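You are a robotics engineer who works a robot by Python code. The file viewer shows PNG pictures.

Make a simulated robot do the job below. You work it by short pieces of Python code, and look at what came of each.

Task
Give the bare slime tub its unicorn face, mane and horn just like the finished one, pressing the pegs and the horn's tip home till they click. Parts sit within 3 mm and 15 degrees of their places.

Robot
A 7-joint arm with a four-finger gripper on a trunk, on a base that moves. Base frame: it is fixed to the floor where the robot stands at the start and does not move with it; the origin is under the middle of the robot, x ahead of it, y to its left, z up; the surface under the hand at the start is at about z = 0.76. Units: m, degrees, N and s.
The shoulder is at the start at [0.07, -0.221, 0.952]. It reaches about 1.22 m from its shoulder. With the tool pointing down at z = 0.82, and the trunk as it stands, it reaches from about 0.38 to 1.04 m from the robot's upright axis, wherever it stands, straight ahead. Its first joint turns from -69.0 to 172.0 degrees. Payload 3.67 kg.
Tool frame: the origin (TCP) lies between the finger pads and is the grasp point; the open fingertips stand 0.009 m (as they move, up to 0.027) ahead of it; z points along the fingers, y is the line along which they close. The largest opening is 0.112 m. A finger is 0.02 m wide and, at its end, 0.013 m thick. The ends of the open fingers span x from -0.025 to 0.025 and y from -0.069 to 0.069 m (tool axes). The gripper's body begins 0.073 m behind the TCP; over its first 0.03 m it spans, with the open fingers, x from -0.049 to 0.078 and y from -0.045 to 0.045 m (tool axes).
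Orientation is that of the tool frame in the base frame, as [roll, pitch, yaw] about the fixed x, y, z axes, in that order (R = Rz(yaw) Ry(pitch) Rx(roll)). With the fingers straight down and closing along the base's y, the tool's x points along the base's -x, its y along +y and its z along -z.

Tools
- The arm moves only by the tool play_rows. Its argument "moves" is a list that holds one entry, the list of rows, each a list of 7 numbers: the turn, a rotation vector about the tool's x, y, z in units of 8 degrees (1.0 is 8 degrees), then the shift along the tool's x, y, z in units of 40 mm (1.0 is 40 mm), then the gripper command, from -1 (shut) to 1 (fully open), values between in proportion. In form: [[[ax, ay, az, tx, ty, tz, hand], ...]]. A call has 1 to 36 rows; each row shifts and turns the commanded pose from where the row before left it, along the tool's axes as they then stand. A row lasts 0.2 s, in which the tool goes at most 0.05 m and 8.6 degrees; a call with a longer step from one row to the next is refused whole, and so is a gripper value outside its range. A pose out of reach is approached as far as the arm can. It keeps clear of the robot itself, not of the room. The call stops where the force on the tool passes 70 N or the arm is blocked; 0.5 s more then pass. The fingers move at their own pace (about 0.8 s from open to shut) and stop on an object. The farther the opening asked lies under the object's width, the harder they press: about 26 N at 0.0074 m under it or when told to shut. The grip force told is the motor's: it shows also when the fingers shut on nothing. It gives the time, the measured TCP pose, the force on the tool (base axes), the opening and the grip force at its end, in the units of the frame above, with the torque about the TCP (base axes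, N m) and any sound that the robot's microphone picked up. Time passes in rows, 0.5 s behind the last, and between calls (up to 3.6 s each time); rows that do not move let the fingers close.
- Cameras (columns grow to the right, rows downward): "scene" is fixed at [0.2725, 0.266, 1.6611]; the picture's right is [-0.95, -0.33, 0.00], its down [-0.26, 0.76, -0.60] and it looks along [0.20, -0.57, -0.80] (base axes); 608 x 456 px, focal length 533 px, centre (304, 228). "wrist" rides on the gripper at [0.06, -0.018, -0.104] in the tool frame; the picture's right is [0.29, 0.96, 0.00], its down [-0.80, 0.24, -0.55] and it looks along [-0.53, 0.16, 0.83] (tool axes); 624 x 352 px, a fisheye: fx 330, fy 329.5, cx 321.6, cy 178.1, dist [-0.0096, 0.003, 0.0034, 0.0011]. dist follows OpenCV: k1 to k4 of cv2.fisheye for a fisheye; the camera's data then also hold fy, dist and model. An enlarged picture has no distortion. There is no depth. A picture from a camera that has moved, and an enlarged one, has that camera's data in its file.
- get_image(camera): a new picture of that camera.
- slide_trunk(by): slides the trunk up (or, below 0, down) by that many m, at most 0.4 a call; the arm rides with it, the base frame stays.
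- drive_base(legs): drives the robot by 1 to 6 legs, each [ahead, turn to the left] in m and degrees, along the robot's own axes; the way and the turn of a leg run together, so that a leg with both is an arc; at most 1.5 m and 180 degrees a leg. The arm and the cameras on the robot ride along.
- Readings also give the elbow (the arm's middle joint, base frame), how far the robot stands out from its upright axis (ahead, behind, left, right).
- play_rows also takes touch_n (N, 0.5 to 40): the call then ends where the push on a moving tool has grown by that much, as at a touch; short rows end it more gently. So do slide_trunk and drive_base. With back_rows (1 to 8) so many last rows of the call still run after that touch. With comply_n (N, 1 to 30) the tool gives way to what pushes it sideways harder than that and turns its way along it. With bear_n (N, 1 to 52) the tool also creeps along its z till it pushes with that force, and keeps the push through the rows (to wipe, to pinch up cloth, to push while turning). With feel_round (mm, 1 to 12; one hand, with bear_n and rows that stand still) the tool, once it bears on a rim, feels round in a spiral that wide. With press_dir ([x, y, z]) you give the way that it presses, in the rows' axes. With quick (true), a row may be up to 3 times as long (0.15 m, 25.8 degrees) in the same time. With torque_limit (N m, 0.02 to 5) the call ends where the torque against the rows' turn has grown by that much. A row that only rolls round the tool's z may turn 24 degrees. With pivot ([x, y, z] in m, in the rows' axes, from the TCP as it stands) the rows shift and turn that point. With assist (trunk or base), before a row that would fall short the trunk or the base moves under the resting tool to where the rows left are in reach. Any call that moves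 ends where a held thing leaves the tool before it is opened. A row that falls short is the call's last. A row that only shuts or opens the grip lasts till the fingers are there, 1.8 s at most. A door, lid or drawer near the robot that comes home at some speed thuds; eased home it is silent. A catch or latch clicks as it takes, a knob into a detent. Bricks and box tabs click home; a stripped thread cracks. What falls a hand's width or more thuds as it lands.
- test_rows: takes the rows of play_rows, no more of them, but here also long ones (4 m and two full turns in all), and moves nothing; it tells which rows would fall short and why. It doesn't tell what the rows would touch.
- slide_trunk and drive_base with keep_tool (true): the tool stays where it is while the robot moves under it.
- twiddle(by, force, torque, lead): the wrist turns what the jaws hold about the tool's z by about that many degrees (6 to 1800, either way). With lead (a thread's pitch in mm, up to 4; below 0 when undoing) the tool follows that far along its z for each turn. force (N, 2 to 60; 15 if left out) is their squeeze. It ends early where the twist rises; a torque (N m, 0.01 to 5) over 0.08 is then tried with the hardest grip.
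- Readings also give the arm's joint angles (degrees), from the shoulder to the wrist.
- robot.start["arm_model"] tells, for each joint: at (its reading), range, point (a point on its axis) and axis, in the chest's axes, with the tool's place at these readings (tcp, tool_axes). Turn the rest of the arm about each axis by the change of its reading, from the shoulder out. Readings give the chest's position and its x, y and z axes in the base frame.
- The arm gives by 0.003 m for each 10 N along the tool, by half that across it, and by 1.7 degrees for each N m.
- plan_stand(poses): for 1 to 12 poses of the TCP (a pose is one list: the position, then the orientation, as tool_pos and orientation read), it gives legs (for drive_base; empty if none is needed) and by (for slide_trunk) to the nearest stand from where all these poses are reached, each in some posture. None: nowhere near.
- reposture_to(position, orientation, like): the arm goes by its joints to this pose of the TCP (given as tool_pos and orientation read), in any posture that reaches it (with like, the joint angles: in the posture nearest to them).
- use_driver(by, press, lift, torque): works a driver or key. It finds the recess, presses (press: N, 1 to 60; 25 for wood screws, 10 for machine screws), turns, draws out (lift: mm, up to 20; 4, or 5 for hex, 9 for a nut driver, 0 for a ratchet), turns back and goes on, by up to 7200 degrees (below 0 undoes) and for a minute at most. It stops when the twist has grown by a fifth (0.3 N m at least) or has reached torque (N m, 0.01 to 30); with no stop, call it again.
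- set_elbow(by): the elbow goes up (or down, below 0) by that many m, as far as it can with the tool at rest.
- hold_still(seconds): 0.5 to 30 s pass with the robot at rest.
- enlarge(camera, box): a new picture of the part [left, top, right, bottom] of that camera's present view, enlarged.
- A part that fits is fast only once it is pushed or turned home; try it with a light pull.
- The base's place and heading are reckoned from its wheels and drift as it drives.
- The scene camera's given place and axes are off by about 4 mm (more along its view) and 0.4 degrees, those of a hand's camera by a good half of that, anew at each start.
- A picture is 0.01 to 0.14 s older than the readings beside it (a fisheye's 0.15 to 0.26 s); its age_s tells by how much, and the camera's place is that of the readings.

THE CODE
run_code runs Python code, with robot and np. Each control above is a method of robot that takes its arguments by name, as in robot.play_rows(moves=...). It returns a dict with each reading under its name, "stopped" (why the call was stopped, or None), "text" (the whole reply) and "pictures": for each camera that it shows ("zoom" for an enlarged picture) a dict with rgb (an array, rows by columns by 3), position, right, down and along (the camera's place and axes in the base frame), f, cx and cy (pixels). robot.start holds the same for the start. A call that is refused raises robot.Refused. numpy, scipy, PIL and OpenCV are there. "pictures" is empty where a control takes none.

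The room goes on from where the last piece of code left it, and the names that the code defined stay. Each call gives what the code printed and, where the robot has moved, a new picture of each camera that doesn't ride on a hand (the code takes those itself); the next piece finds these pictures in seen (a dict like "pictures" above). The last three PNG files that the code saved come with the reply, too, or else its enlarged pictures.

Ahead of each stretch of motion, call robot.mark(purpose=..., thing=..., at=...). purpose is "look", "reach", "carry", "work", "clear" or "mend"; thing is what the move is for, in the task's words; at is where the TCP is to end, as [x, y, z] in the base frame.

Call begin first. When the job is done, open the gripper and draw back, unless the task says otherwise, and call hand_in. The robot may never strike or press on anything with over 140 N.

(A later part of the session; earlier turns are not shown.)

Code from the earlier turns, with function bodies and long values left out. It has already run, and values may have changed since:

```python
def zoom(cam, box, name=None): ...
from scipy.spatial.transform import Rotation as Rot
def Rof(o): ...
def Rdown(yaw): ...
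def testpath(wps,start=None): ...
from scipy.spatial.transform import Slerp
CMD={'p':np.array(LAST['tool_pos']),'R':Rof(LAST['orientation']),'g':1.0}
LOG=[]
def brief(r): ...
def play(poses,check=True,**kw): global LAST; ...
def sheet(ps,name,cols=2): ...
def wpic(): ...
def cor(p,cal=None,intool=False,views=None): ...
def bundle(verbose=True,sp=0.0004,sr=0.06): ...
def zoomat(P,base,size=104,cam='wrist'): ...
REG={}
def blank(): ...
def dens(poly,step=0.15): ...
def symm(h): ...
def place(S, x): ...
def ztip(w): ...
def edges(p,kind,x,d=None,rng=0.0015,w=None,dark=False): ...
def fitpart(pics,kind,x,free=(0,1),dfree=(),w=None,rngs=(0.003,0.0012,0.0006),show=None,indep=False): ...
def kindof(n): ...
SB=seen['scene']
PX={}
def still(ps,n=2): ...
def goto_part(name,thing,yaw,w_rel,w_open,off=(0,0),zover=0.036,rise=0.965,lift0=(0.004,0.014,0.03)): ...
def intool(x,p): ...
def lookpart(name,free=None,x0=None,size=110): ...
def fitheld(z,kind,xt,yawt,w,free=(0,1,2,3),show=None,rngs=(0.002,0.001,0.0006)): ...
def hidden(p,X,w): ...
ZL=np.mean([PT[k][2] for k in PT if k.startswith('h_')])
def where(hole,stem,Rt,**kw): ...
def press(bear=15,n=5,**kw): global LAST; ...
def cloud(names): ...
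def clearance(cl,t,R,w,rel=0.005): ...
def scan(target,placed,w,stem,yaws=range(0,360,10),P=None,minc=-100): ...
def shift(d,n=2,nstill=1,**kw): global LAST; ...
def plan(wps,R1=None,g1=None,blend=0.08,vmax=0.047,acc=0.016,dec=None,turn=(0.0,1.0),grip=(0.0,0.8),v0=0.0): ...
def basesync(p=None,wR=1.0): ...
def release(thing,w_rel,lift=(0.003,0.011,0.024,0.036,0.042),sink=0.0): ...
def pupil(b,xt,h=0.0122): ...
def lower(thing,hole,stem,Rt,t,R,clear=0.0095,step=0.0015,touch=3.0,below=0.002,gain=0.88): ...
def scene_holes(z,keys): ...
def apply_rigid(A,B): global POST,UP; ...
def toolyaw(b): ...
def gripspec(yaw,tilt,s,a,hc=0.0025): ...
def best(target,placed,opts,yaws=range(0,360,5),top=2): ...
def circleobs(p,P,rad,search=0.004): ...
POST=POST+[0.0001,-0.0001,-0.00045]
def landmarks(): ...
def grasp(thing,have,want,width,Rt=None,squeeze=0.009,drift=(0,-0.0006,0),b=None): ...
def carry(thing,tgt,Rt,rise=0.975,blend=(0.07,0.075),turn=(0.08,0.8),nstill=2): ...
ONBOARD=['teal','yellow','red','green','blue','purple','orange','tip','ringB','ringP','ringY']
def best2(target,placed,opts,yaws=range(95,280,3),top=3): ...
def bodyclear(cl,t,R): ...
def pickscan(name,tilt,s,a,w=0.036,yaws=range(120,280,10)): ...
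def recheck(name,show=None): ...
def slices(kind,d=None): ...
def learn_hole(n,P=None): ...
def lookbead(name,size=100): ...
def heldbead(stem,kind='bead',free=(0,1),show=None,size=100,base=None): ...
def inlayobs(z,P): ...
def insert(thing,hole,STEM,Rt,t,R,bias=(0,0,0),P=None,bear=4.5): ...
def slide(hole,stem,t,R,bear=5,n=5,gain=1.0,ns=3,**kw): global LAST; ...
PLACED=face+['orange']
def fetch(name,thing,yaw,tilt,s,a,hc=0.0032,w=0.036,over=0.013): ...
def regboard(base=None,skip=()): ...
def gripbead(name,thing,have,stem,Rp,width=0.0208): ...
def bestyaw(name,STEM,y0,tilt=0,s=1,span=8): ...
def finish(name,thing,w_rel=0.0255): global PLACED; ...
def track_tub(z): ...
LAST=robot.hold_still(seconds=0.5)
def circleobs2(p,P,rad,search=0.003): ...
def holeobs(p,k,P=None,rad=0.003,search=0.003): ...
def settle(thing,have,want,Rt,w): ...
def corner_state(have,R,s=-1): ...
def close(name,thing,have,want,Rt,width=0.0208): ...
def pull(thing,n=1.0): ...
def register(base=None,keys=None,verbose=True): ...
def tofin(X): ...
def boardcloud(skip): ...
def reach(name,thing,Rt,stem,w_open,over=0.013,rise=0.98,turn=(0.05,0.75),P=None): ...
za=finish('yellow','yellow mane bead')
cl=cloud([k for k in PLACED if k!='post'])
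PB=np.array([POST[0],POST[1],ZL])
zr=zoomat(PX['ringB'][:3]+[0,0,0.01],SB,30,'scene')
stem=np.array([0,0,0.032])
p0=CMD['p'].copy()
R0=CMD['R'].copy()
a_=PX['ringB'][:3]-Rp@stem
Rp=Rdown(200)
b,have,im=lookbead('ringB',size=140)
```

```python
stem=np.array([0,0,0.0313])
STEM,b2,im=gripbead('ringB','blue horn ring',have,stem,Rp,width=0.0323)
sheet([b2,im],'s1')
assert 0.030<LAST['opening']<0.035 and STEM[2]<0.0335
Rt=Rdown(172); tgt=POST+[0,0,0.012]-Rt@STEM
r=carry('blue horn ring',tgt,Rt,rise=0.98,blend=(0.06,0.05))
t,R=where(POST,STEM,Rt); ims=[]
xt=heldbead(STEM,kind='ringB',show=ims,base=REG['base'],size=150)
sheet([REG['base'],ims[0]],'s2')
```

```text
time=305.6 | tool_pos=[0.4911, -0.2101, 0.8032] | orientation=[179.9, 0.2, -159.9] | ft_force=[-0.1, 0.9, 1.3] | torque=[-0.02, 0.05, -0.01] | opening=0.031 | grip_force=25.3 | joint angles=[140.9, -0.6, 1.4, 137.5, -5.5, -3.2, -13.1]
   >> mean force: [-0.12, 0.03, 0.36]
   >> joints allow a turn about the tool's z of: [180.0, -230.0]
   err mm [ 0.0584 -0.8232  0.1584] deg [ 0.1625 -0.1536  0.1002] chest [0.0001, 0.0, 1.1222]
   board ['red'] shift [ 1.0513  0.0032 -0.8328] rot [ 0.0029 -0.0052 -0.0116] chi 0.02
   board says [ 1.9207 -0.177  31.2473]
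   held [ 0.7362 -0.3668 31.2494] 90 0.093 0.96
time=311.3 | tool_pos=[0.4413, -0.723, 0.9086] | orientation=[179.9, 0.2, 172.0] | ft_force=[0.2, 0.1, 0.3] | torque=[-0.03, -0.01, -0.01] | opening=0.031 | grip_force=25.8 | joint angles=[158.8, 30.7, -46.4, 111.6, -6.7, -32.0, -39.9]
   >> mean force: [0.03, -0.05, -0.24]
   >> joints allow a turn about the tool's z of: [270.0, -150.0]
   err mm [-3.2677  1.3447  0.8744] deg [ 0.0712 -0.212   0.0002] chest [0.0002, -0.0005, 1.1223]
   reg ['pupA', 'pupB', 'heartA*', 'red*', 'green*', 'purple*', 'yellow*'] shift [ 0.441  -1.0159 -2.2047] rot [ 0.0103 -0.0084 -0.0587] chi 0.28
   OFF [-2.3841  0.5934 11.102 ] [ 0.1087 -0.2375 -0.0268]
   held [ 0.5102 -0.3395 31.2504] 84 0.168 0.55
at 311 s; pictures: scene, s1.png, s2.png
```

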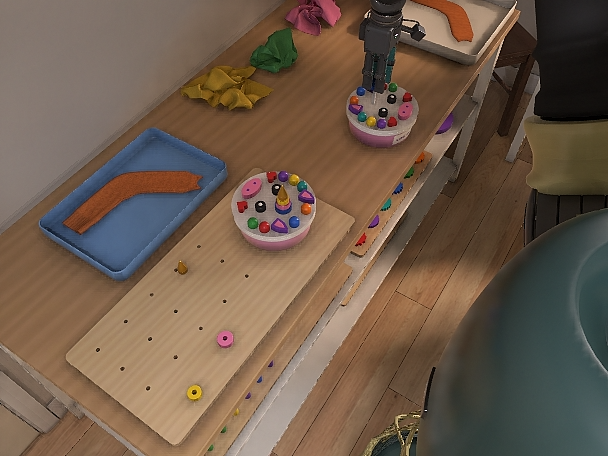

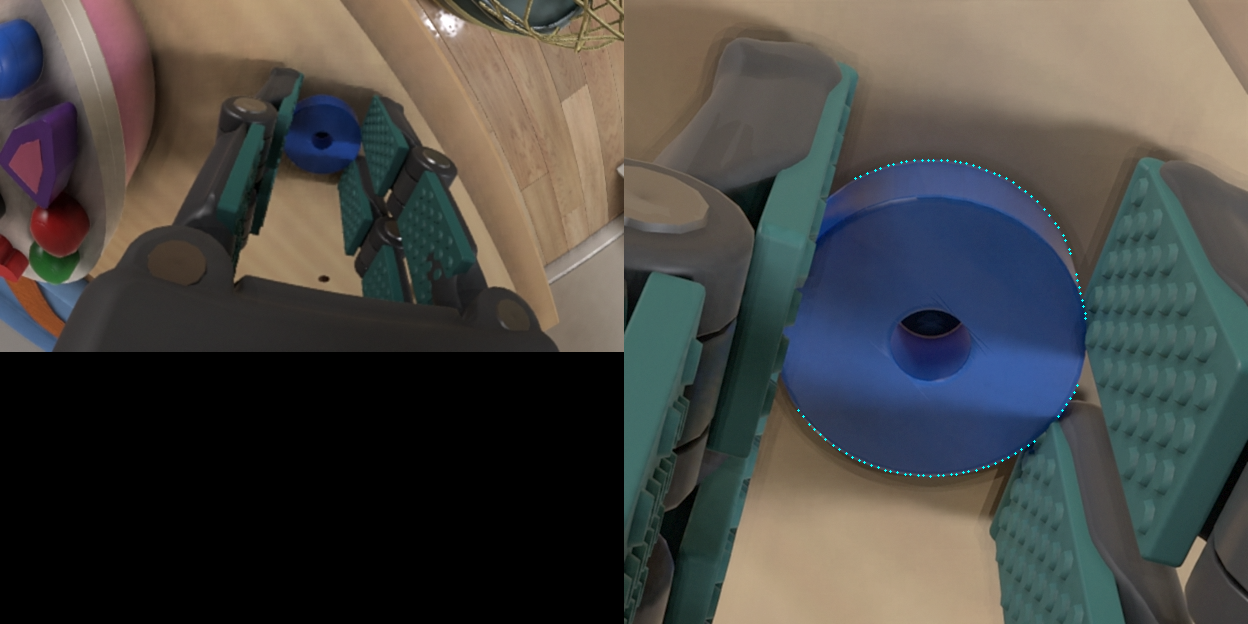

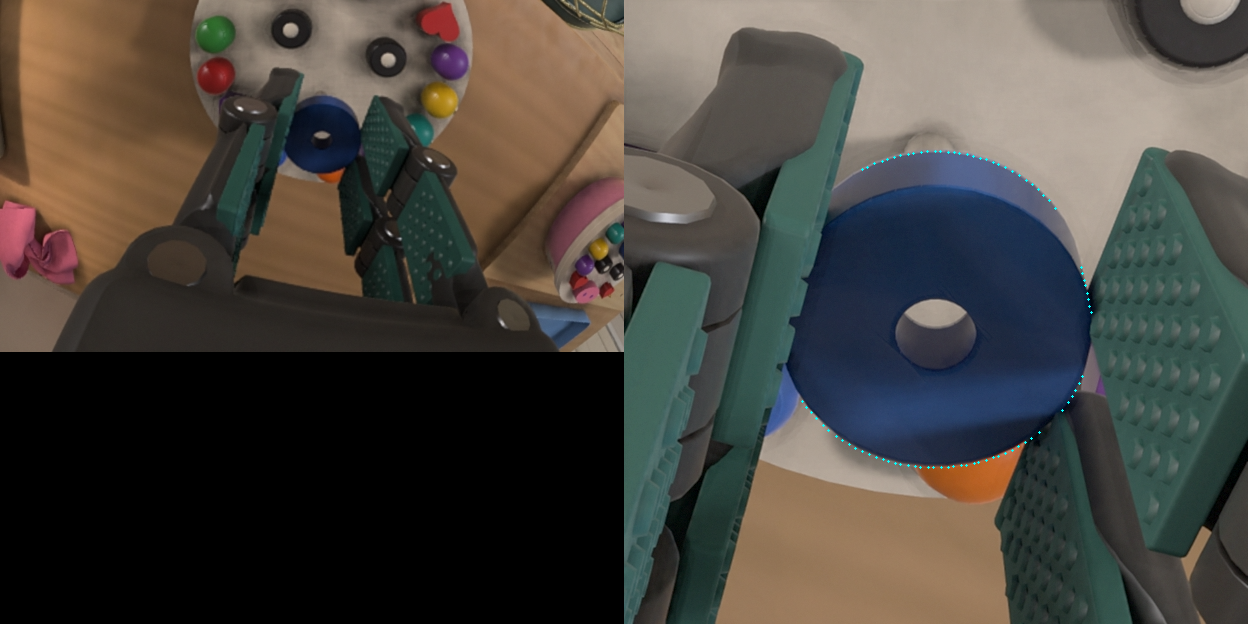

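```python
def thread(thing,STEM,Rt,t,R,zend,touch=3.0,gain=0.9):
    """zend: height of the part's base over the lid at the end"""
    CMD.update(p=t,R=R); g=CMD['g']; top=POST-Rt@STEM; aim=t+(top-t)*gain; zf=top[2]-(POST[2]-ZL)+zend
    robot.mark(purpose='carry',thing=thing,at=[top[0],top[1],zf])
    ps=[]; z1=min(t[2],top[2]+0.002); n=max(3,int(np.ceil((t[2]-z1)/0.003))); sl=Slerp([0,1],Rot.from_matrix([R,Rt]))
    for i in range(1,n+1):
        a=min(1,i/max(n-1.5,1.5)); ps.append((np.r_[t[:2]+(aim-t)[:2]*a,t[2]+(z1-t[2])*i/n],sl(a).as_matrix(),g))
    z=z1
    while z>zf+1e-6:
        z=max(zf,z-(0.0015 if z>top[2]-0.003 else (0.004 if z-zf>0.006 else 0.002))); ps.append((np.r_[aim[:2],z],Rt,g))
    return play(still(ps,1),touch_n=touch,check=False)
STEM=np.array([0.0003,-0.00025,0.0319]); PB=np.array([POST[0],POST[1],ZL])
r=thread('blue horn ring',STEM,Rt,t,R,0.008)
t,R=where(PB,STEM,Rt)
sheet([REG['base'],zoom('scene',[345,75,405,120])],'s1')
```

```text
time=315.1 | tool_pos=[0.4438, -0.7232, 0.8668] | orientation=[-179.9, -0.2, 172.0] | ft_force=[-1.2, -1.3, -0.8] | torque=[-0.03, 0.03, 0.0] | opening=0.031 | grip_force=25.7 | joint angles=[155.0, 33.1, -44.7, 111.2, -6.9, -28.5, -39.3]
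   >> joints allow a turn about the tool's z of: [270.0, -160.0]
   >> stopped in row 16: the force on the tool changed by as much as was asked; the commanded pose now lies on the row's line, as far along as the tool got
   err mm [-0.113   1.1407  2.2939] deg [-0.0712  0.212   0.0002] chest [0.0011, -0.0015, 1.1223]
   reg ['pupA', 'pupB', 'heartA*', 'green*', 'yellow*'] shift [-1.6238  0.1651 -1.2009] rot [ 0.0157 -0.0055 -0.1224] chi 0.25
   OFF [0.1589 0.5559 8.7755] [-0.0341  0.2457 -0.0247]
at 315 s; pictures: scene, s1.png
```

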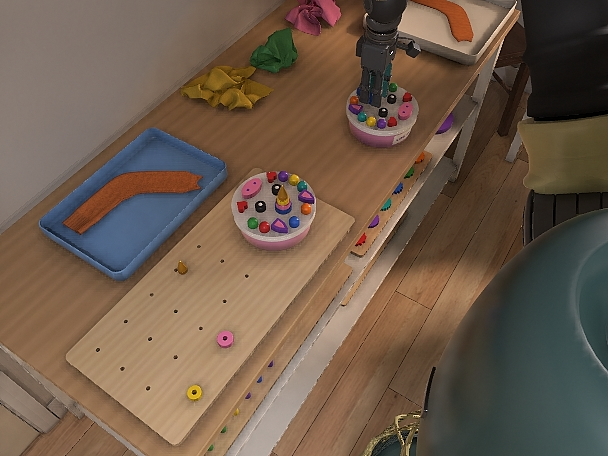

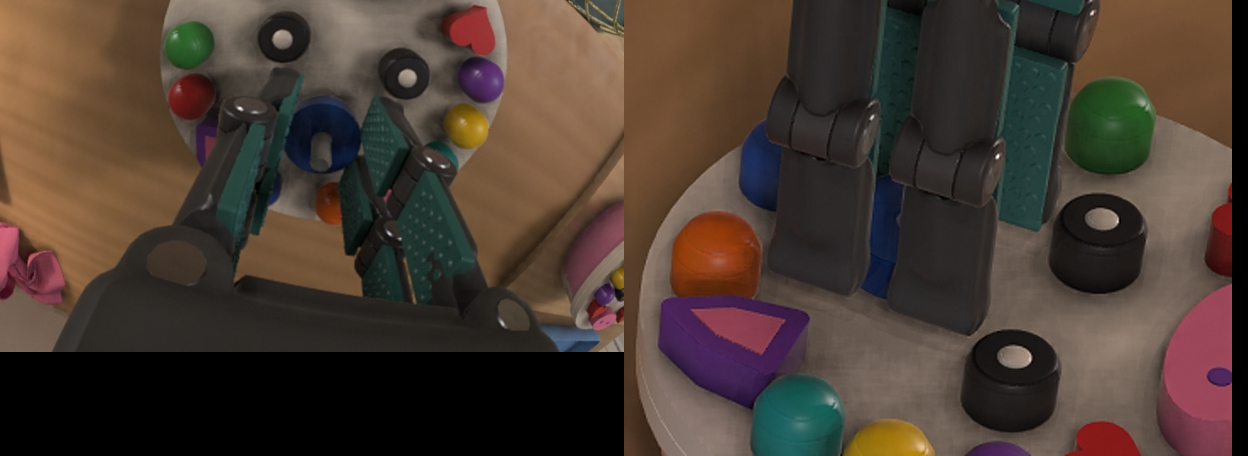

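```python
r=release('blue horn ring',0.0375)
za=zoom('scene',[340,75,425,139]); track_tub(za); PB=np.array([POST[0],POST[1],ZL])
Rp=Rdown(205); stem=np.array([0,0,0.0313]); recheck('ringP')
r=reach('ringP','pink horn ring',Rp,stem,0.044,over=0.014)
b,have,im=lookbead('ringP',size=130)
sheet([za,im],'s1')
```

```text
time=317.3 | tool_pos=[0.4431, -0.7226, 0.9087] | orientation=[-180.0, -0.2, 172.0] | ft_force=[-0.9, 0.0, -0.1] | torque=[0.04, 0.03, -0.01] | opening=0.0382 | grip_force=0.0 | joint angles=[158.4, 30.3, -46.1, 111.3, -6.7, -32.5, -39.5]
   >> joints allow a turn about the tool's z of: [270.0, -150.0]
   err mm [-1.8195  0.995   0.0597] deg [ 0.0884 -0.0335 -0.0491] chest [0.001, -0.0011, 1.1223]
   seen ['pupA', 'pupB', 'nosA', 'nosB']
   tub moved [-0.0083 -0.0295  0.    ] -0.07 resid 0.10172056610798993 UP -8.291300029394648
   recheck ringP [0.02 0.01] 0.03 0.99
time=323.0 | tool_pos=[0.5417, -0.0718, 0.8165] | orientation=[-179.8, -0.1, -155.4] | ft_force=[0.3, 0.5, 0.8] | torque=[0.02, 0.02, 0.0] | opening=0.0438 | grip_force=0.1 | joint angles=[142.2, -13.3, 12.6, 128.3, 11.2, -12.3, -17.6]
   >> mean force: [0.13, -0.29, 0.15]
   >> joints allow a turn about the tool's z of: [10.0, -230.0]
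   err mm [0.6747 0.092  0.    ] deg [-0.2235  0.0069 -0.3998] chest [0.0001, 0.0003, 1.1225]
   board ['orange', 'red', 'yellow', 'tip*', 'ringP*'] shift [0.0032 0.16   0.4711] rot [ 0.0267  0.0126 -0.086 ] chi 0.45
   ringP [-0.0492  0.105 ] 139 0.061 0.97 in tool [ 1.6408  1.2628 44.2059]
at 323 s; pictures: scene, s1.png
```

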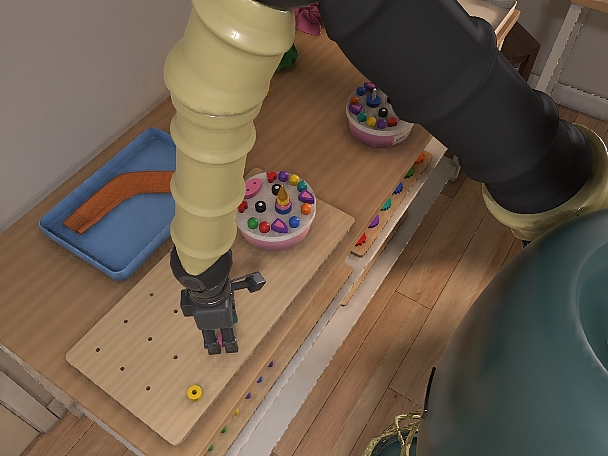

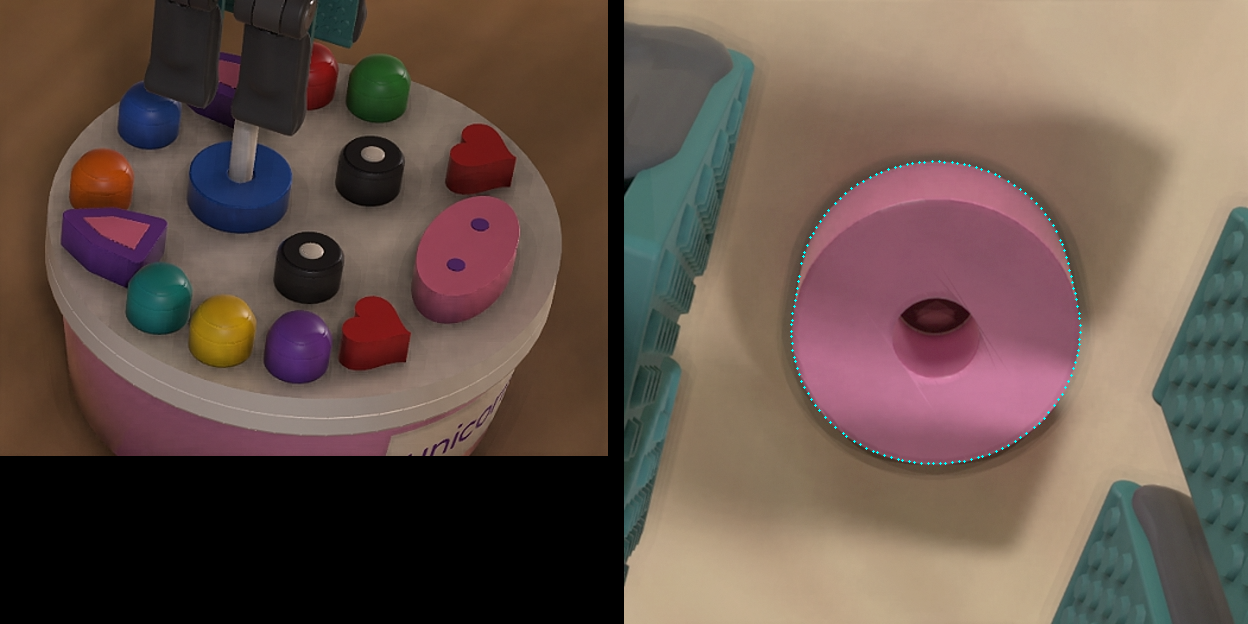

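```python
STEM,b2,im=gripbead('ringP','pink horn ring',have,stem,Rp,width=0.027)
sheet([b2,im],'s1')
assert 0.024<LAST['opening']<0.030 and STEM[2]<0.0338
Rt=Rdown(216); tgt=POST+[0,0,0.012]-Rt@STEM
r=carry('pink horn ring',tgt,Rt,rise=0.98,blend=(0.07,0.05))
t,R=where(POST,STEM,Rt); ims=[]
xt=heldbead(STEM,kind='ringP',show=ims,base=REG['base'],size=140)
sheet([REG['base'],ims[0]],'s2')
```

```text
time=325.1 | tool_pos=[0.5416, -0.0713, 0.8021] | orientation=[-179.9, 0.3, -155.0] | ft_force=[0.1, -0.3, 0.1] | torque=[0.03, -0.01, -0.05] | opening=0.0252 | grip_force=23.9 | joint angles=[140.4, -13.3, 12.6, 128.3, 11.0, -10.1, -17.8]
   >> mean force: [-0.04, 0.0, 0.35]
   >> joints allow a turn about the tool's z of: [10.0, -230.0]
   err mm [ 1.2585  0.3932 -0.7104] deg [ 0.0362 -0.3142 -0.0003] chest [0.0001, 0.0004, 1.1225]
   board ['orange', 'red', 'yellow'] shift [-0.3339  0.1086 -0.6308] rot [ 0.0665 -0.0008  0.0082] chi 0.16
   board says [ 1.2006  0.0152 29.7249]
   held [ 0.6157 -0.0599 29.7277] 72 0.114 0.9
time=330.6 | tool_pos=[0.4441, -0.7251, 0.9061] | orientation=[179.9, -0.2, -143.8] | ft_force=[1.1, 0.4, 0.2] | torque=[0.02, -0.02, -0.02] | opening=0.0252 | grip_force=23.4 | joint angles=[158.2, 30.7, -46.0, 111.2, -7.0, -32.1, -83.5]
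   >> mean force: [-0.03, 0.16, 0.15]
   >> joints allow a turn about the tool's z of: [320.0, -110.0]
   err mm [-0.1318 -0.8037 -0.1038] deg [-0.037   0.2205  0.1998] chest [-0.0001, 0.0002, 1.1217]
   reg ['pupB', 'nosA', 'nosB', 'earBin', 'heartA*'] shift [ 0.3774 -0.7226 -3.1144] rot [ 0.0211  0.0173 -0.1436] chi 0.61
   OFF [-0.1991 -1.0643  9.8289] [-0.2286  0.1664  0.0544]
   held [ 0.6216 -0.0855 29.7277] 69 0.082 0.86
at 331 s; pictures: scene, s1.png, s2.png
```

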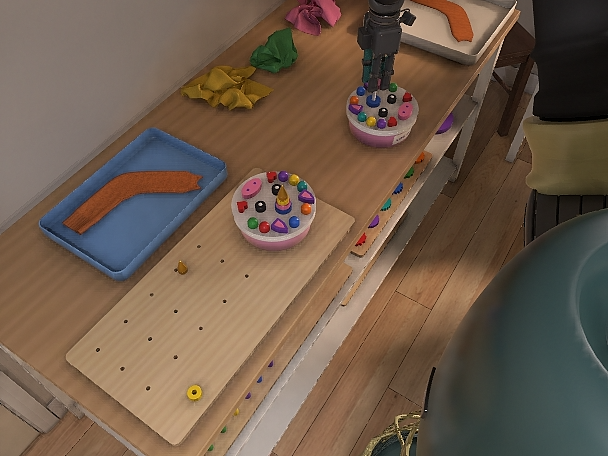

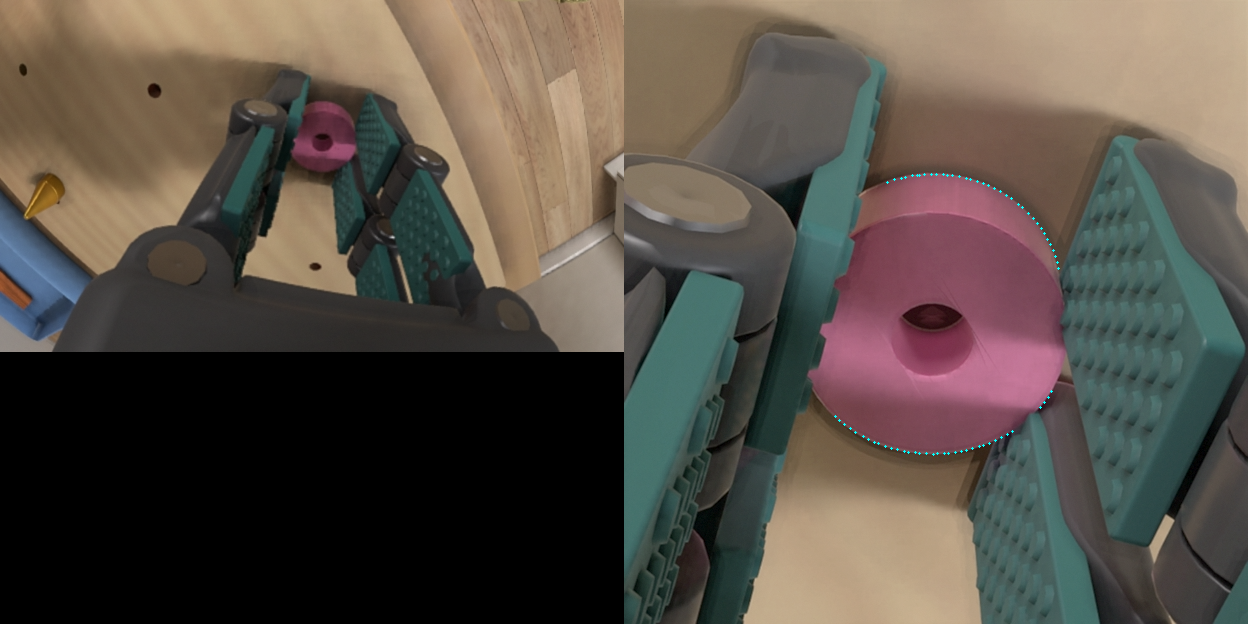

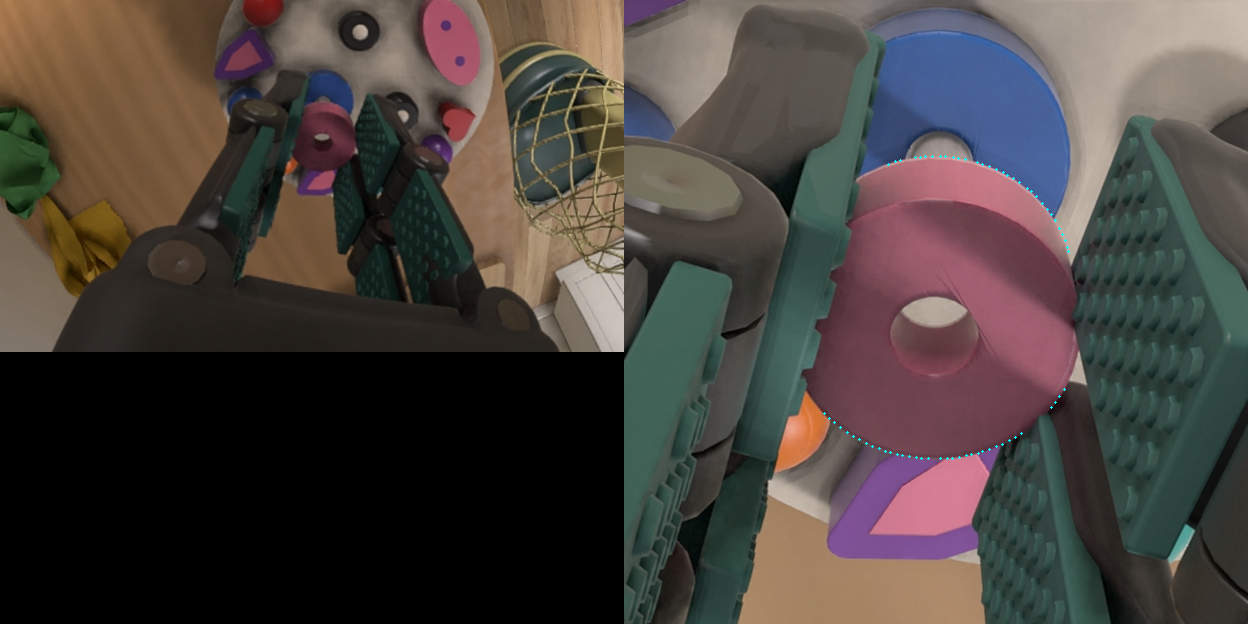

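```python
STEM=np.array([0.0005,-0.0001,0.0299])
print(clearance(cloud([k for k in PLACED if k!='post']),PB+[0,0,0.0107]-Rt@STEM,Rt,0.0252,rel=0.007))
r=thread('pink horn ring',STEM,Rt,t,R,0.0110)
t,R=where(PB,STEM,Rt)
sheet([REG['base'],zoom('scene',[345,75,405,120])],'s1')
```

```text
(np.float64(4.3), 'earB')
time=332.8 | tool_pos=[0.4435, -0.7235, 0.8915] | orientation=[-180.0, 0.2, -143.8] | ft_force=[0.2, 1.4, -0.3] | torque=[0.02, 0.0, 0.01] | opening=0.0252 | grip_force=23.5 | joint angles=[157.1, 31.6, -45.8, 111.4, -6.0, -30.5, -84.5]
   >> joints allow a turn about the tool's z of: [320.0, -110.0]
   >> stopped in row 9: the force on the tool changed by as much as was asked; the commanded pose now lies on the row's line, as far along as the tool got
   err mm [-0.615   0.9229 25.9939] deg [ 0.1178 -0.1616  0.2   ] chest [0.0, 0.0001, 1.1219]
   reg ['pupB', 'nosA', 'nosB', 'earBin', 'heartA*'] shift [-0.175  -2.1229 -1.1471] rot [ 0.0029  0.0293 -0.1658] chi 0.54
   OFF [ 0.2009  0.1205 35.4141] [ 0.024  -0.2452  0.0752]
at 333 s; pictures: scene, s1.png
```

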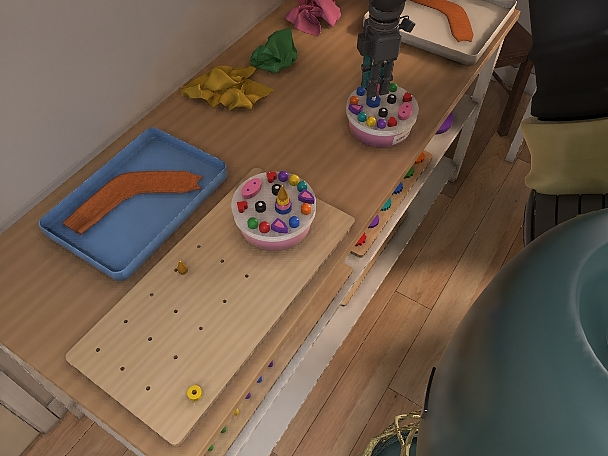

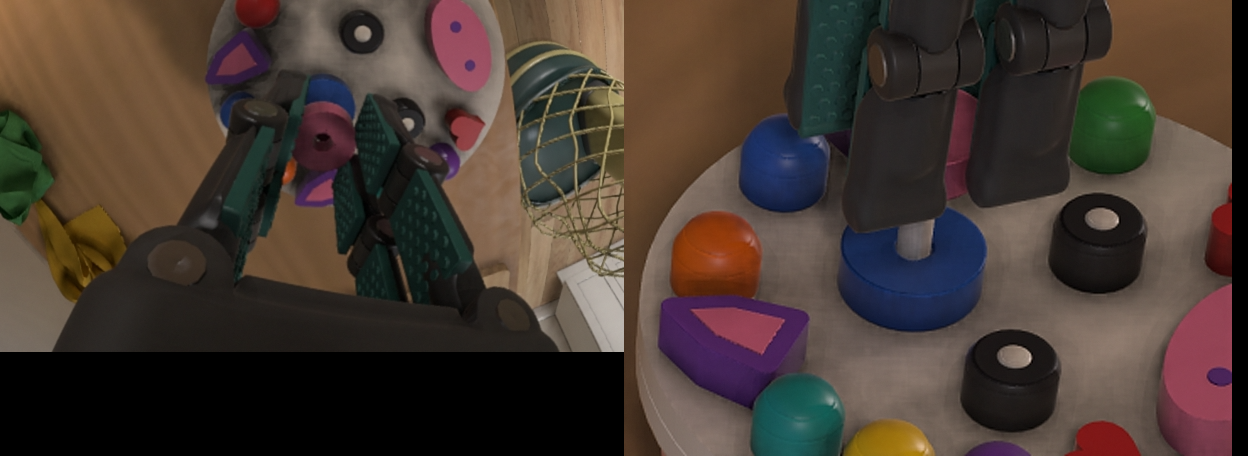

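```python
def godown(thing,dist,touch=4.0):
    global LAST
    steps=[]; rem=dist
    while rem>1e-6:
        s_=min(rem,0.004 if rem>0.0075 else 0.002); steps.append(s_); rem-=s_
    Rm=Rof(LAST['orientation']); g=CMD['g']
    robot.mark(purpose='carry',thing=thing,at=list(np.array(LAST['tool_pos'])-[0,0,dist]))
    rows=[[0,0,0,*map(float,Rm.T@[0,0,-s_]/0.04),g] for s_ in steps]+[[0,0,0,0,0,0,g]]
    r=robot.play_rows(moves=[rows],touch_n=touch); LAST=r; LOG.append(r); brief(r); return r
r=godown('pink horn ring',0.0354-0.0107)
t,R=where(PB,STEM,Rt)
sheet([REG['base'],zoom('scene',[345,75,405,120])],'s1')
```

```text
time=334.8 | tool_pos=[0.4442, -0.7245, 0.869] | orientation=[179.9, 0.4, -143.8] | ft_force=[-0.2, 2.2, -0.1] | torque=[0.05, 0.04, 0.0] | opening=0.0247 | grip_force=24.1 | joint angles=[155.4, 33.3, -45.0, 111.0, -6.2, -28.8, -84.4]
   >> joints allow a turn about the tool's z of: [320.0, -110.0]
   reg ['pupB', 'nosA', 'nosB', 'earBin', 'heartA*'] shift [-0.2915 -0.4693 -0.7438] rot [0.0009 0.0197 0.178 ] chi 0.51
   OFF [ 0.0739 -0.1383 13.2951] [ 0.1402 -0.2147  0.4464]
at 335 s; pictures: scene, s1.png
```

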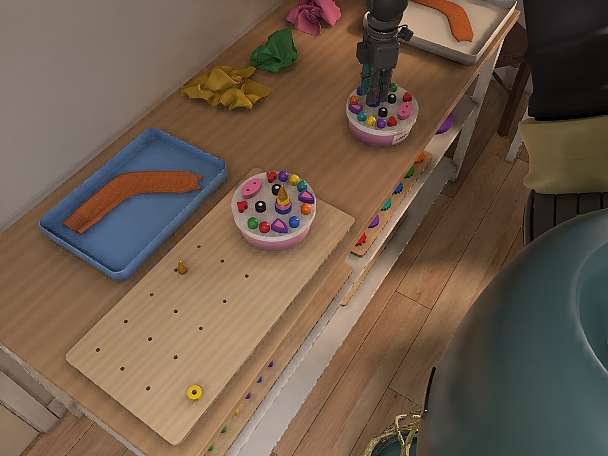

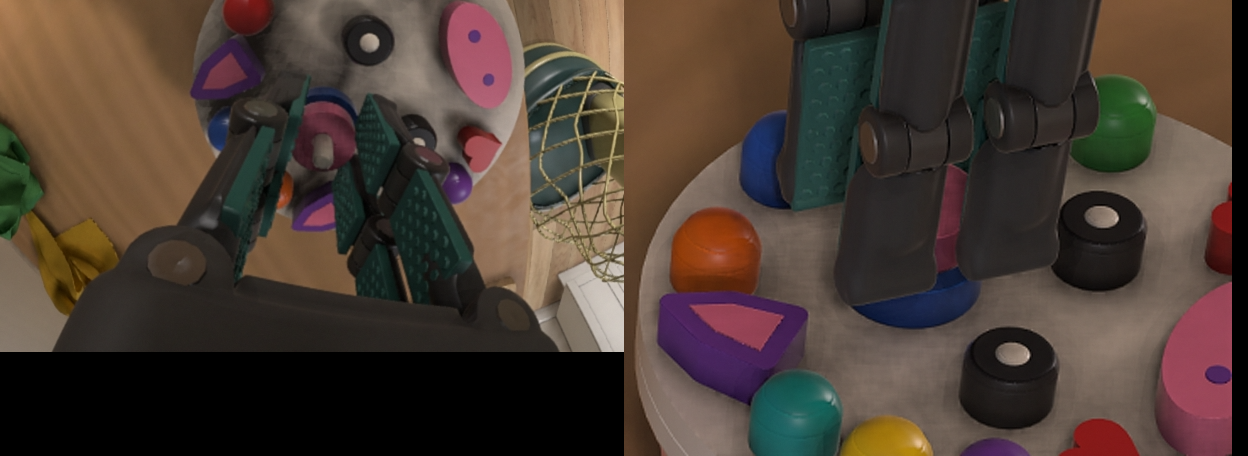

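```python
r=release('pink horn ring',0.0325,sink=0.001)
za=zoom('scene',[340,75,425,139]); track_tub(za); PB=np.array([POST[0],POST[1],ZL])
Rp=Rdown(216); stem=np.array([0,0,0.0313]); recheck('ringY')
r=reach('ringY','yellow horn ring',Rp,stem,0.040,over=0.014)
b,have,im=lookbead('ringY',size=120)
sheet([za,im],'s1')
```

```text
time=336.8 | tool_pos=[0.4452, -0.7237, 0.9101] | orientation=[179.9, 0.4, -143.8] | ft_force=[-0.3, 0.0, -0.1] | torque=[0.01, 0.01, 0.03] | opening=0.0321 | grip_force=0.2 | joint angles=[158.8, 30.6, -46.3, 111.1, -6.3, -32.5, -84.2]
   >> joints allow a turn about the tool's z of: [320.0, -110.0]
   err mm [ 0.9174  0.5859 -0.6734] deg [ 0.0889 -0.0146 -0.0339] chest [0.0, 0.0002, 1.1219]
   seen ['pupA', 'pupB', 'nosA', 'nosB']
   tub moved [ 0.4802 -0.652   0.    ] -0.36 resid 0.09946742546025622 UP -8.653884823360016
   recheck ringY [-0.    0.01] 0.046 0.98
time=342.3 | tool_pos=[0.5514, 0.0348, 0.8152] | orientation=[179.8, 0.1, -144.0] | ft_force=[0.6, 0.2, -0.5] | torque=[-0.02, 0.01, -0.03] | opening=0.0399 | grip_force=0.1 | joint angles=[140.2, -14.6, 23.7, 121.8, -15.0, -16.9, 5.5]
   >> mean force: [-0.12, 0.12, -0.12]
   >> joints allow a turn about the tool's z of: [0.0, -230.0]
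   err mm [ 1.7841  0.287  -1.3   ] deg [0.2206 0.0367 0.0002] chest [0.0013, 0.0007, 1.1221]
   board ['eye1', 'orange', 'green', 'blue', 'purple', 'ringY*'] shift [ 1.3736 -1.0484 -1.7754] rot [ 0.0998  0.0656 -0.0524] chi 0.46
   ringY [-0.2     0.0449] 138 0.051 0.88 in tool [ 2.3881  1.7057 42.9143]
at 342 s; pictures: scene, s1.png
```

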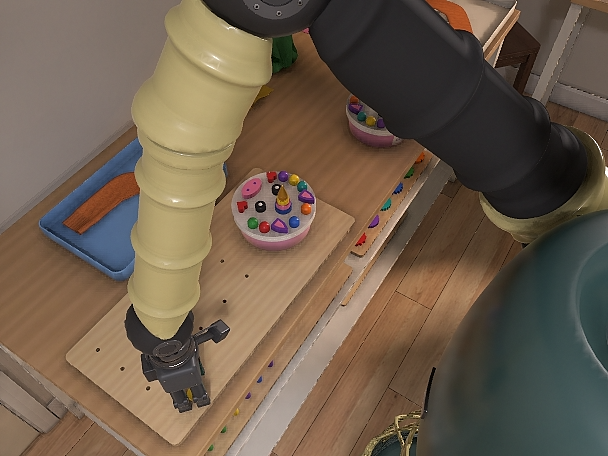

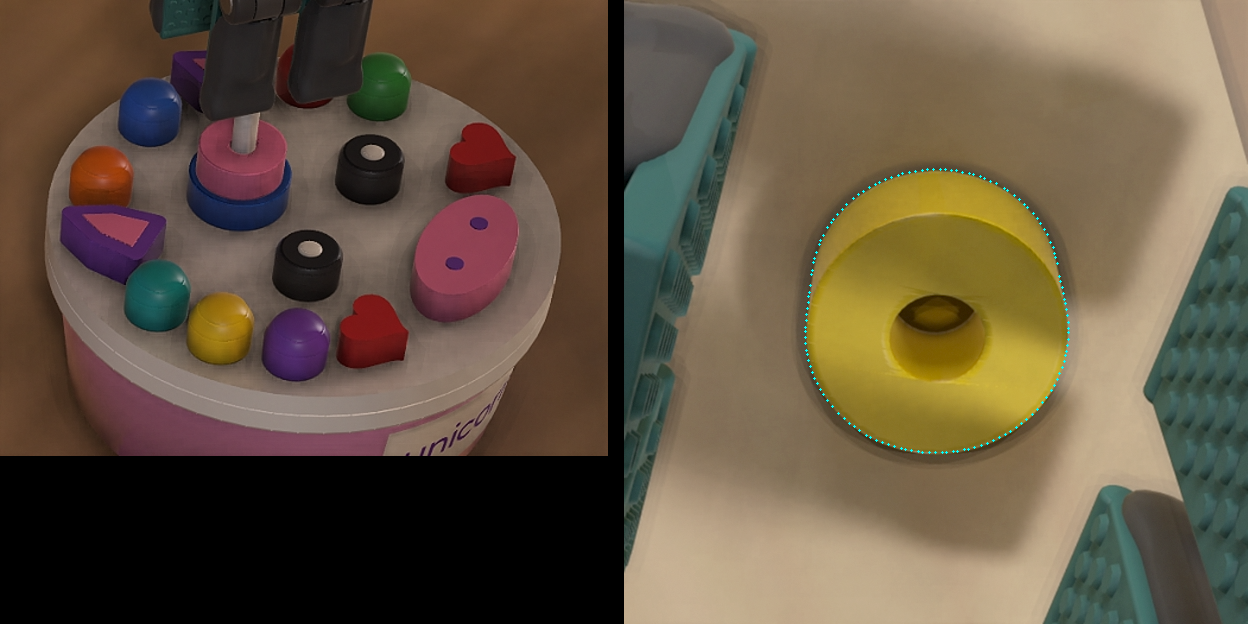

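```python
STEM,b2,im=gripbead('ringY','yellow horn ring',have,stem,Rp,width=0.0205)
sheet([b2,im],'s1')
assert 0.017<LAST['opening']<0.025 and STEM[2]<0.0338
Rt=Rdown(216); tgt=POST+[0,0,0.012]-Rt@STEM
r=carry('yellow horn ring',tgt,Rt,rise=0.98,blend=(0.08,0.05))
t,R=where(POST,STEM,Rt); ims=[]
xt=heldbead(STEM,kind='ringY',show=ims,base=REG['base'],size=120)
sheet([REG['base'],ims[0]],'s2')
```

```text
time=344.3 | tool_pos=[0.548, 0.0334, 0.8033] | orientation=[-180.0, 0.1, -143.9] | ft_force=[0.1, -0.1, 0.8] | torque=[0.02, 0.02, -0.02] | opening=0.0203 | grip_force=25.7 | joint angles=[139.4, -15.5, 23.2, 121.9, -15.0, -15.7, 5.8]
   >> mean force: [0.04, 0.05, 0.4]
   >> joints allow a turn about the tool's z of: [0.0, -230.0]
   err mm [-0.2705 -1.795  -0.6293] deg [ 0.0588 -0.0809  0.1   ] chest [0.0013, 0.0005, 1.1221]
   board ['snout', 'eye1', 'orange', 'green', 'blue', 'purple'] shift [ 1.18   -0.8946 -1.5593] rot [ 0.0003 -0.0162  0.0666] chi 0.33
   board says [-0.4365  0.2281 32.2812]
   held [ 0.0073 -0.226  32.281 ] 62 0.052 0.97
time=350.2 | tool_pos=[0.4417, -0.7252, 0.9068] | orientation=[-180.0, 0.1, -143.9] | ft_force=[-0.1, 0.0, 0.1] | torque=[0.02, 0.01, -0.01] | opening=0.0203 | grip_force=25.7 | joint angles=[159.2, 31.3, -46.2, 111.2, -8.5, -32.4, -82.5]
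   >> mean force: [0.25, -0.02, -0.15]
   >> joints allow a turn about the tool's z of: [320.0, -110.0]
   err mm [-2.3676  0.3351 -1.9572] deg [ 0.0588 -0.0809  0.1   ] chest [0.0001, -0.002, 1.1228]
   reg ['pupB', 'nosA', 'nosB', 'earBin', 'heartA*'] shift [-0.0355 -0.0978 -1.1057] rot [ 0.0065  0.0263 -0.1853] chi 0.56
   OFF [-2.6578 -1.2963  9.991 ] [-0.0175  0.0109 -0.0046]
   held [-0.0539 -0.309  32.281 ] 60 0.035 0.93
at 350 s; pictures: scene, s1.png, s2.png
```

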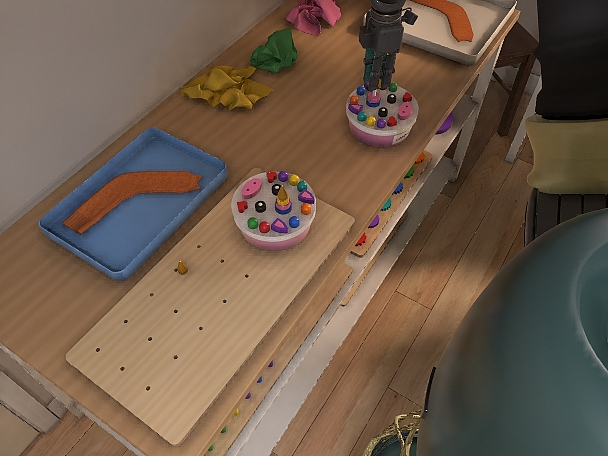

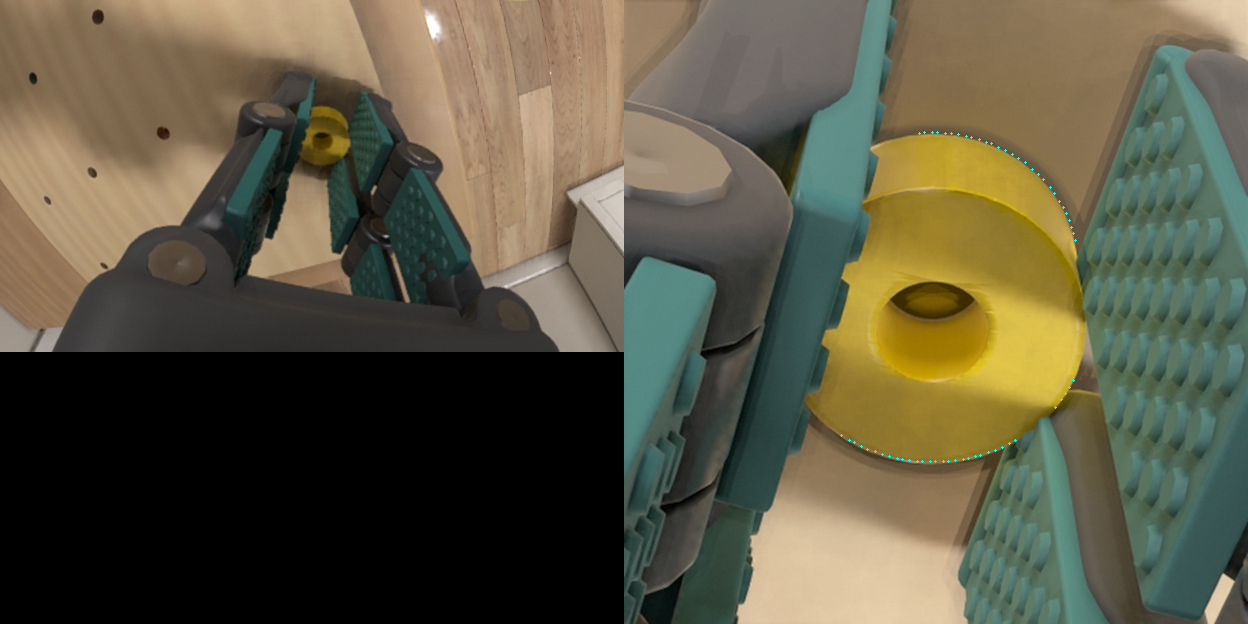

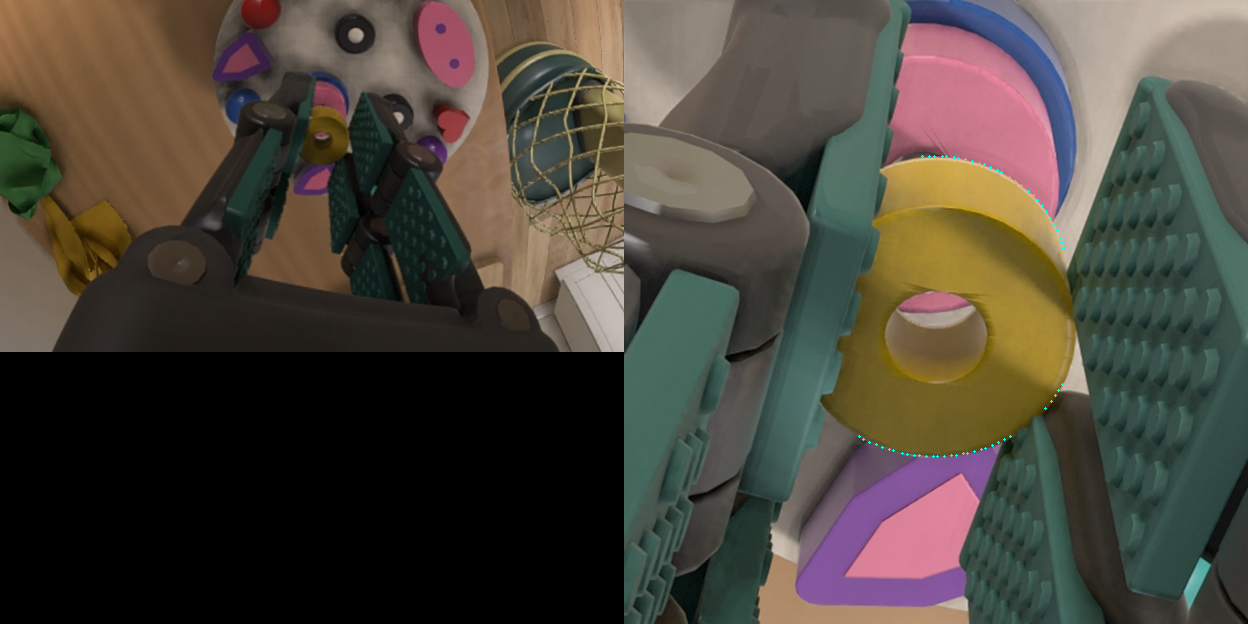

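```python
STEM=np.array([0.0,-0.0002,0.0323])
r=thread('yellow horn ring',STEM,Rt,t,R,0.0216,gain=0.8,touch=3.5)
t,R=where(PB,STEM,Rt)
sheet([REG['base'],zoom('scene',[345,75,405,120])],'s1')
```

```text
time=353.5 | tool_pos=[0.4448, -0.7261, 0.8801] | orientation=[179.9, 0.1, -143.9] | ft_force=[0.6, -0.1, 0.7] | torque=[-0.02, -0.02, 0.04] | opening=0.0203 | grip_force=26.2 | joint angles=[156.9, 33.0, -45.0, 111.1, -8.8, -29.9, -82.0]
   >> joints allow a turn about the tool's z of: [320.0, -110.0]
   err mm [ 1.2552 -0.2874  1.5939] deg [ 0.1397 -0.022   0.1001] chest [0.0002, -0.0022, 1.1228]
   reg ['pupB', 'nosA', 'nosB', 'earBin', 'heartA*'] shift [-0.0594 -0.428  -1.396 ] rot [-0.0093  0.0182 -0.1165] chi 0.55
   OFF [-0.0581 -0.028  21.8002] [0.0382 0.0257 0.0835]
at 354 s; pictures: scene, s1.png
```

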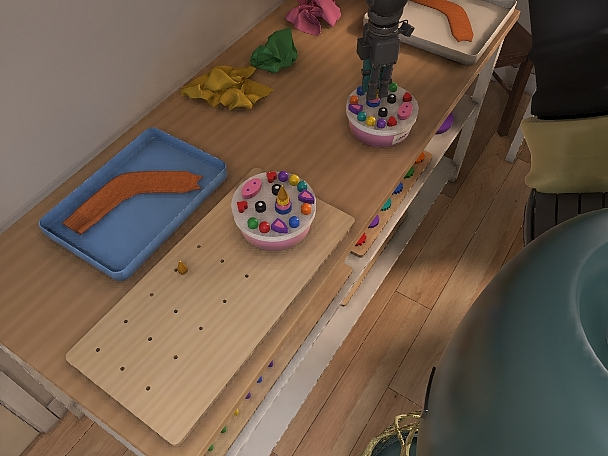

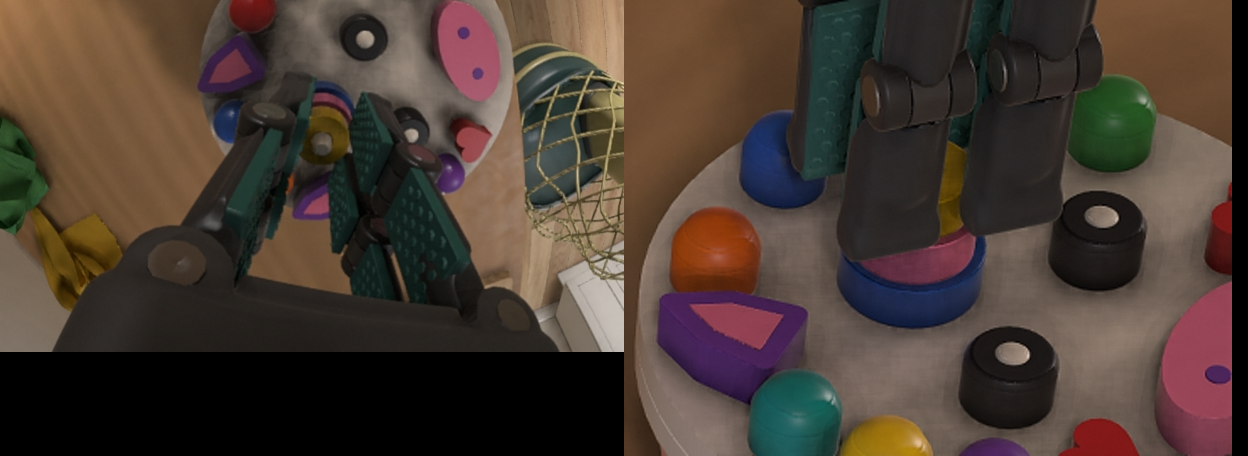

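```python
r=release('yellow horn ring',0.028)
za=zoom('scene',[340,75,425,139]); track_tub(za); PB=np.array([POST[0],POST[1],ZL]); print(POST)
ims=[]; xx,info=recheck('tip',show=ims)
sheet([za,ims[0],wpic()],'s',3)
```

```text
time=355.8 | tool_pos=[0.4443, -0.726, 0.9206] | orientation=[179.9, 0.2, -143.9] | ft_force=[-0.8, 0.4, -0.2] | torque=[0.05, 0.02, 0.01] | opening=0.0281 | grip_force=0.1 | joint angles=[160.1, 30.5, -46.2, 111.1, -8.8, -33.7, -82.0]
   >> joints allow a turn about the tool's z of: [320.0, -110.0]
   err mm [-0.1463 -0.3589 -1.5012] deg [ 0.1051 -0.0955 -0.05  ] chest [0.0002, -0.0021, 1.1228]
   seen ['pupA', 'pupB', 'nosA', 'nosB']
   tub moved [ 0.0549 -0.0385  0.    ] -0.05 resid 0.11943899956218598 UP -8.702731236536186
[ 0.4442 -0.7258  0.8645]
   recheck tip [ 0.02 -0.  ] 0.092 0.89
at 356 s; pictures: scene, s.png
```

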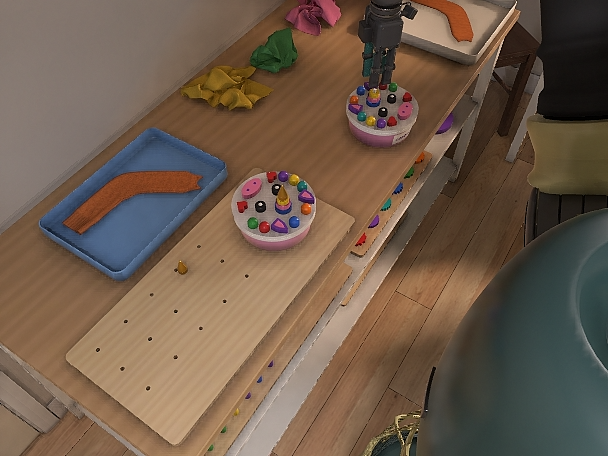

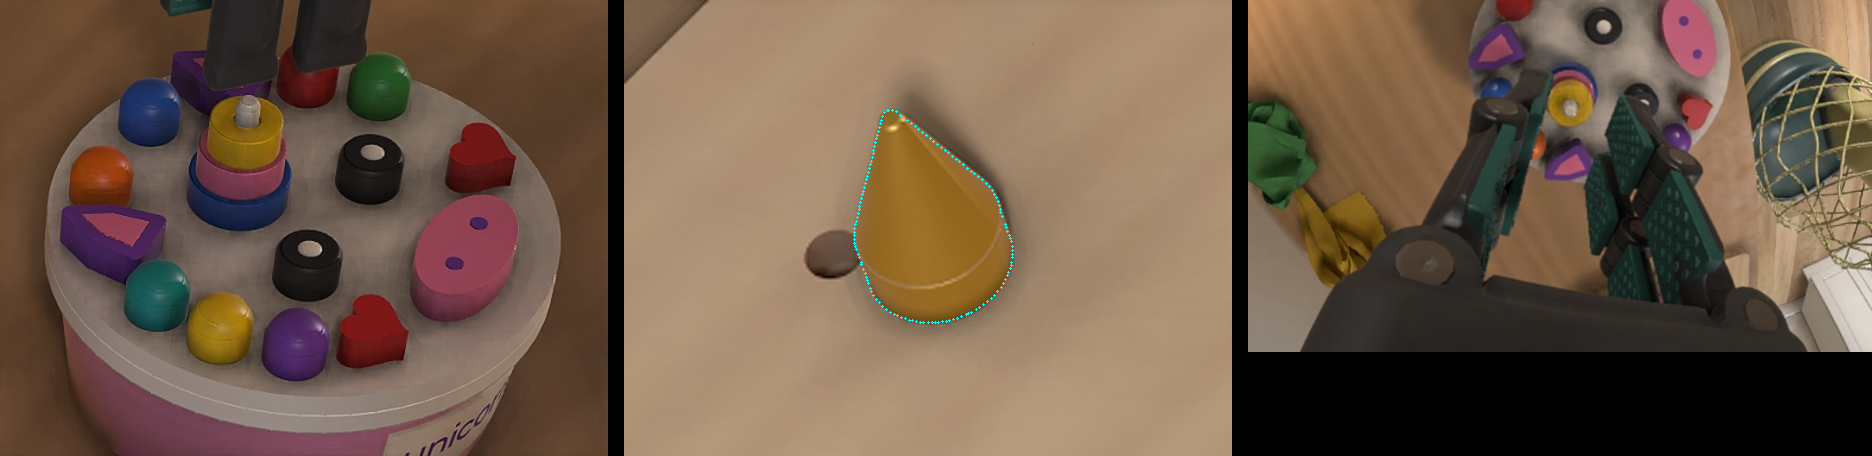

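```python
print(STEM, Rt)
zb=zoom('scene',[225,165,325,240]); sheet([zb],'s',1)
```

```text
[ 0.     -0.0002  0.0323] [[-0.809  -0.5878 -0.    ]
 [-0.5878  0.809   0.    ]
 [-0.      0.     -1.    ]]
at 356 s; pictures: s.png
```

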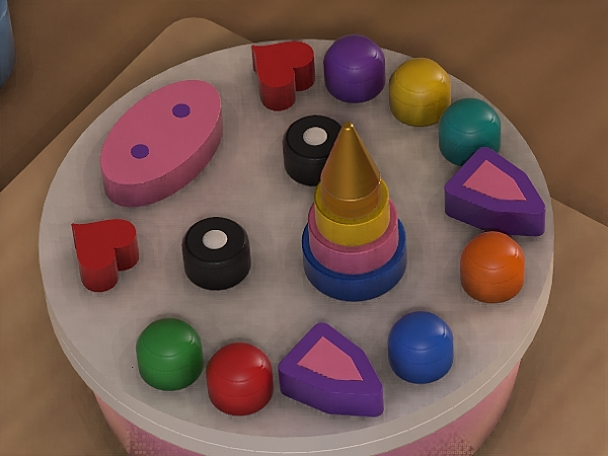

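```python
thing="horn's tip"; Rp=Rdown(216); stem=np.array([0,0,0.0298])
r=reach('tip',thing,Rp,stem,0.038,over=0.016)
b,have,im=lookbead('tip',size=130)
sheet([b,im],'s',2)
```

```text
time=360.5 | tool_pos=[0.6837, -0.1782, 0.8181] | orientation=[180.0, -0.1, -144.2] | ft_force=[-0.2, -0.3, -0.4] | torque=[-0.02, -0.06, 0.0] | opening=0.0384 | grip_force=0.1 | joint angles=[135.6, -8.6, -1.5, 112.0, 17.2, -24.4, -46.6]
   >> mean force: [-0.04, 0.03, 0.21]
   >> joints allow a turn about the tool's z of: [40.0, -190.0]
   err mm [1.6785 3.1108 1.1   ] deg [-0.0586  0.081  -0.2   ] chest [0.0009, 0.0001, 1.1214]
   board ['eye2', 'snout', 'orange', 'red', 'teal'] shift [ 0.681   0.0744 -0.3532] rot [ 0.0784  0.0075 -0.0646] chi 0.38
   tip [-0.1978 -0.0225] 140 0.171 0.64 in tool [ 3.24   -0.7335 46.6125]
at 361 s; pictures: scene, s.png
```

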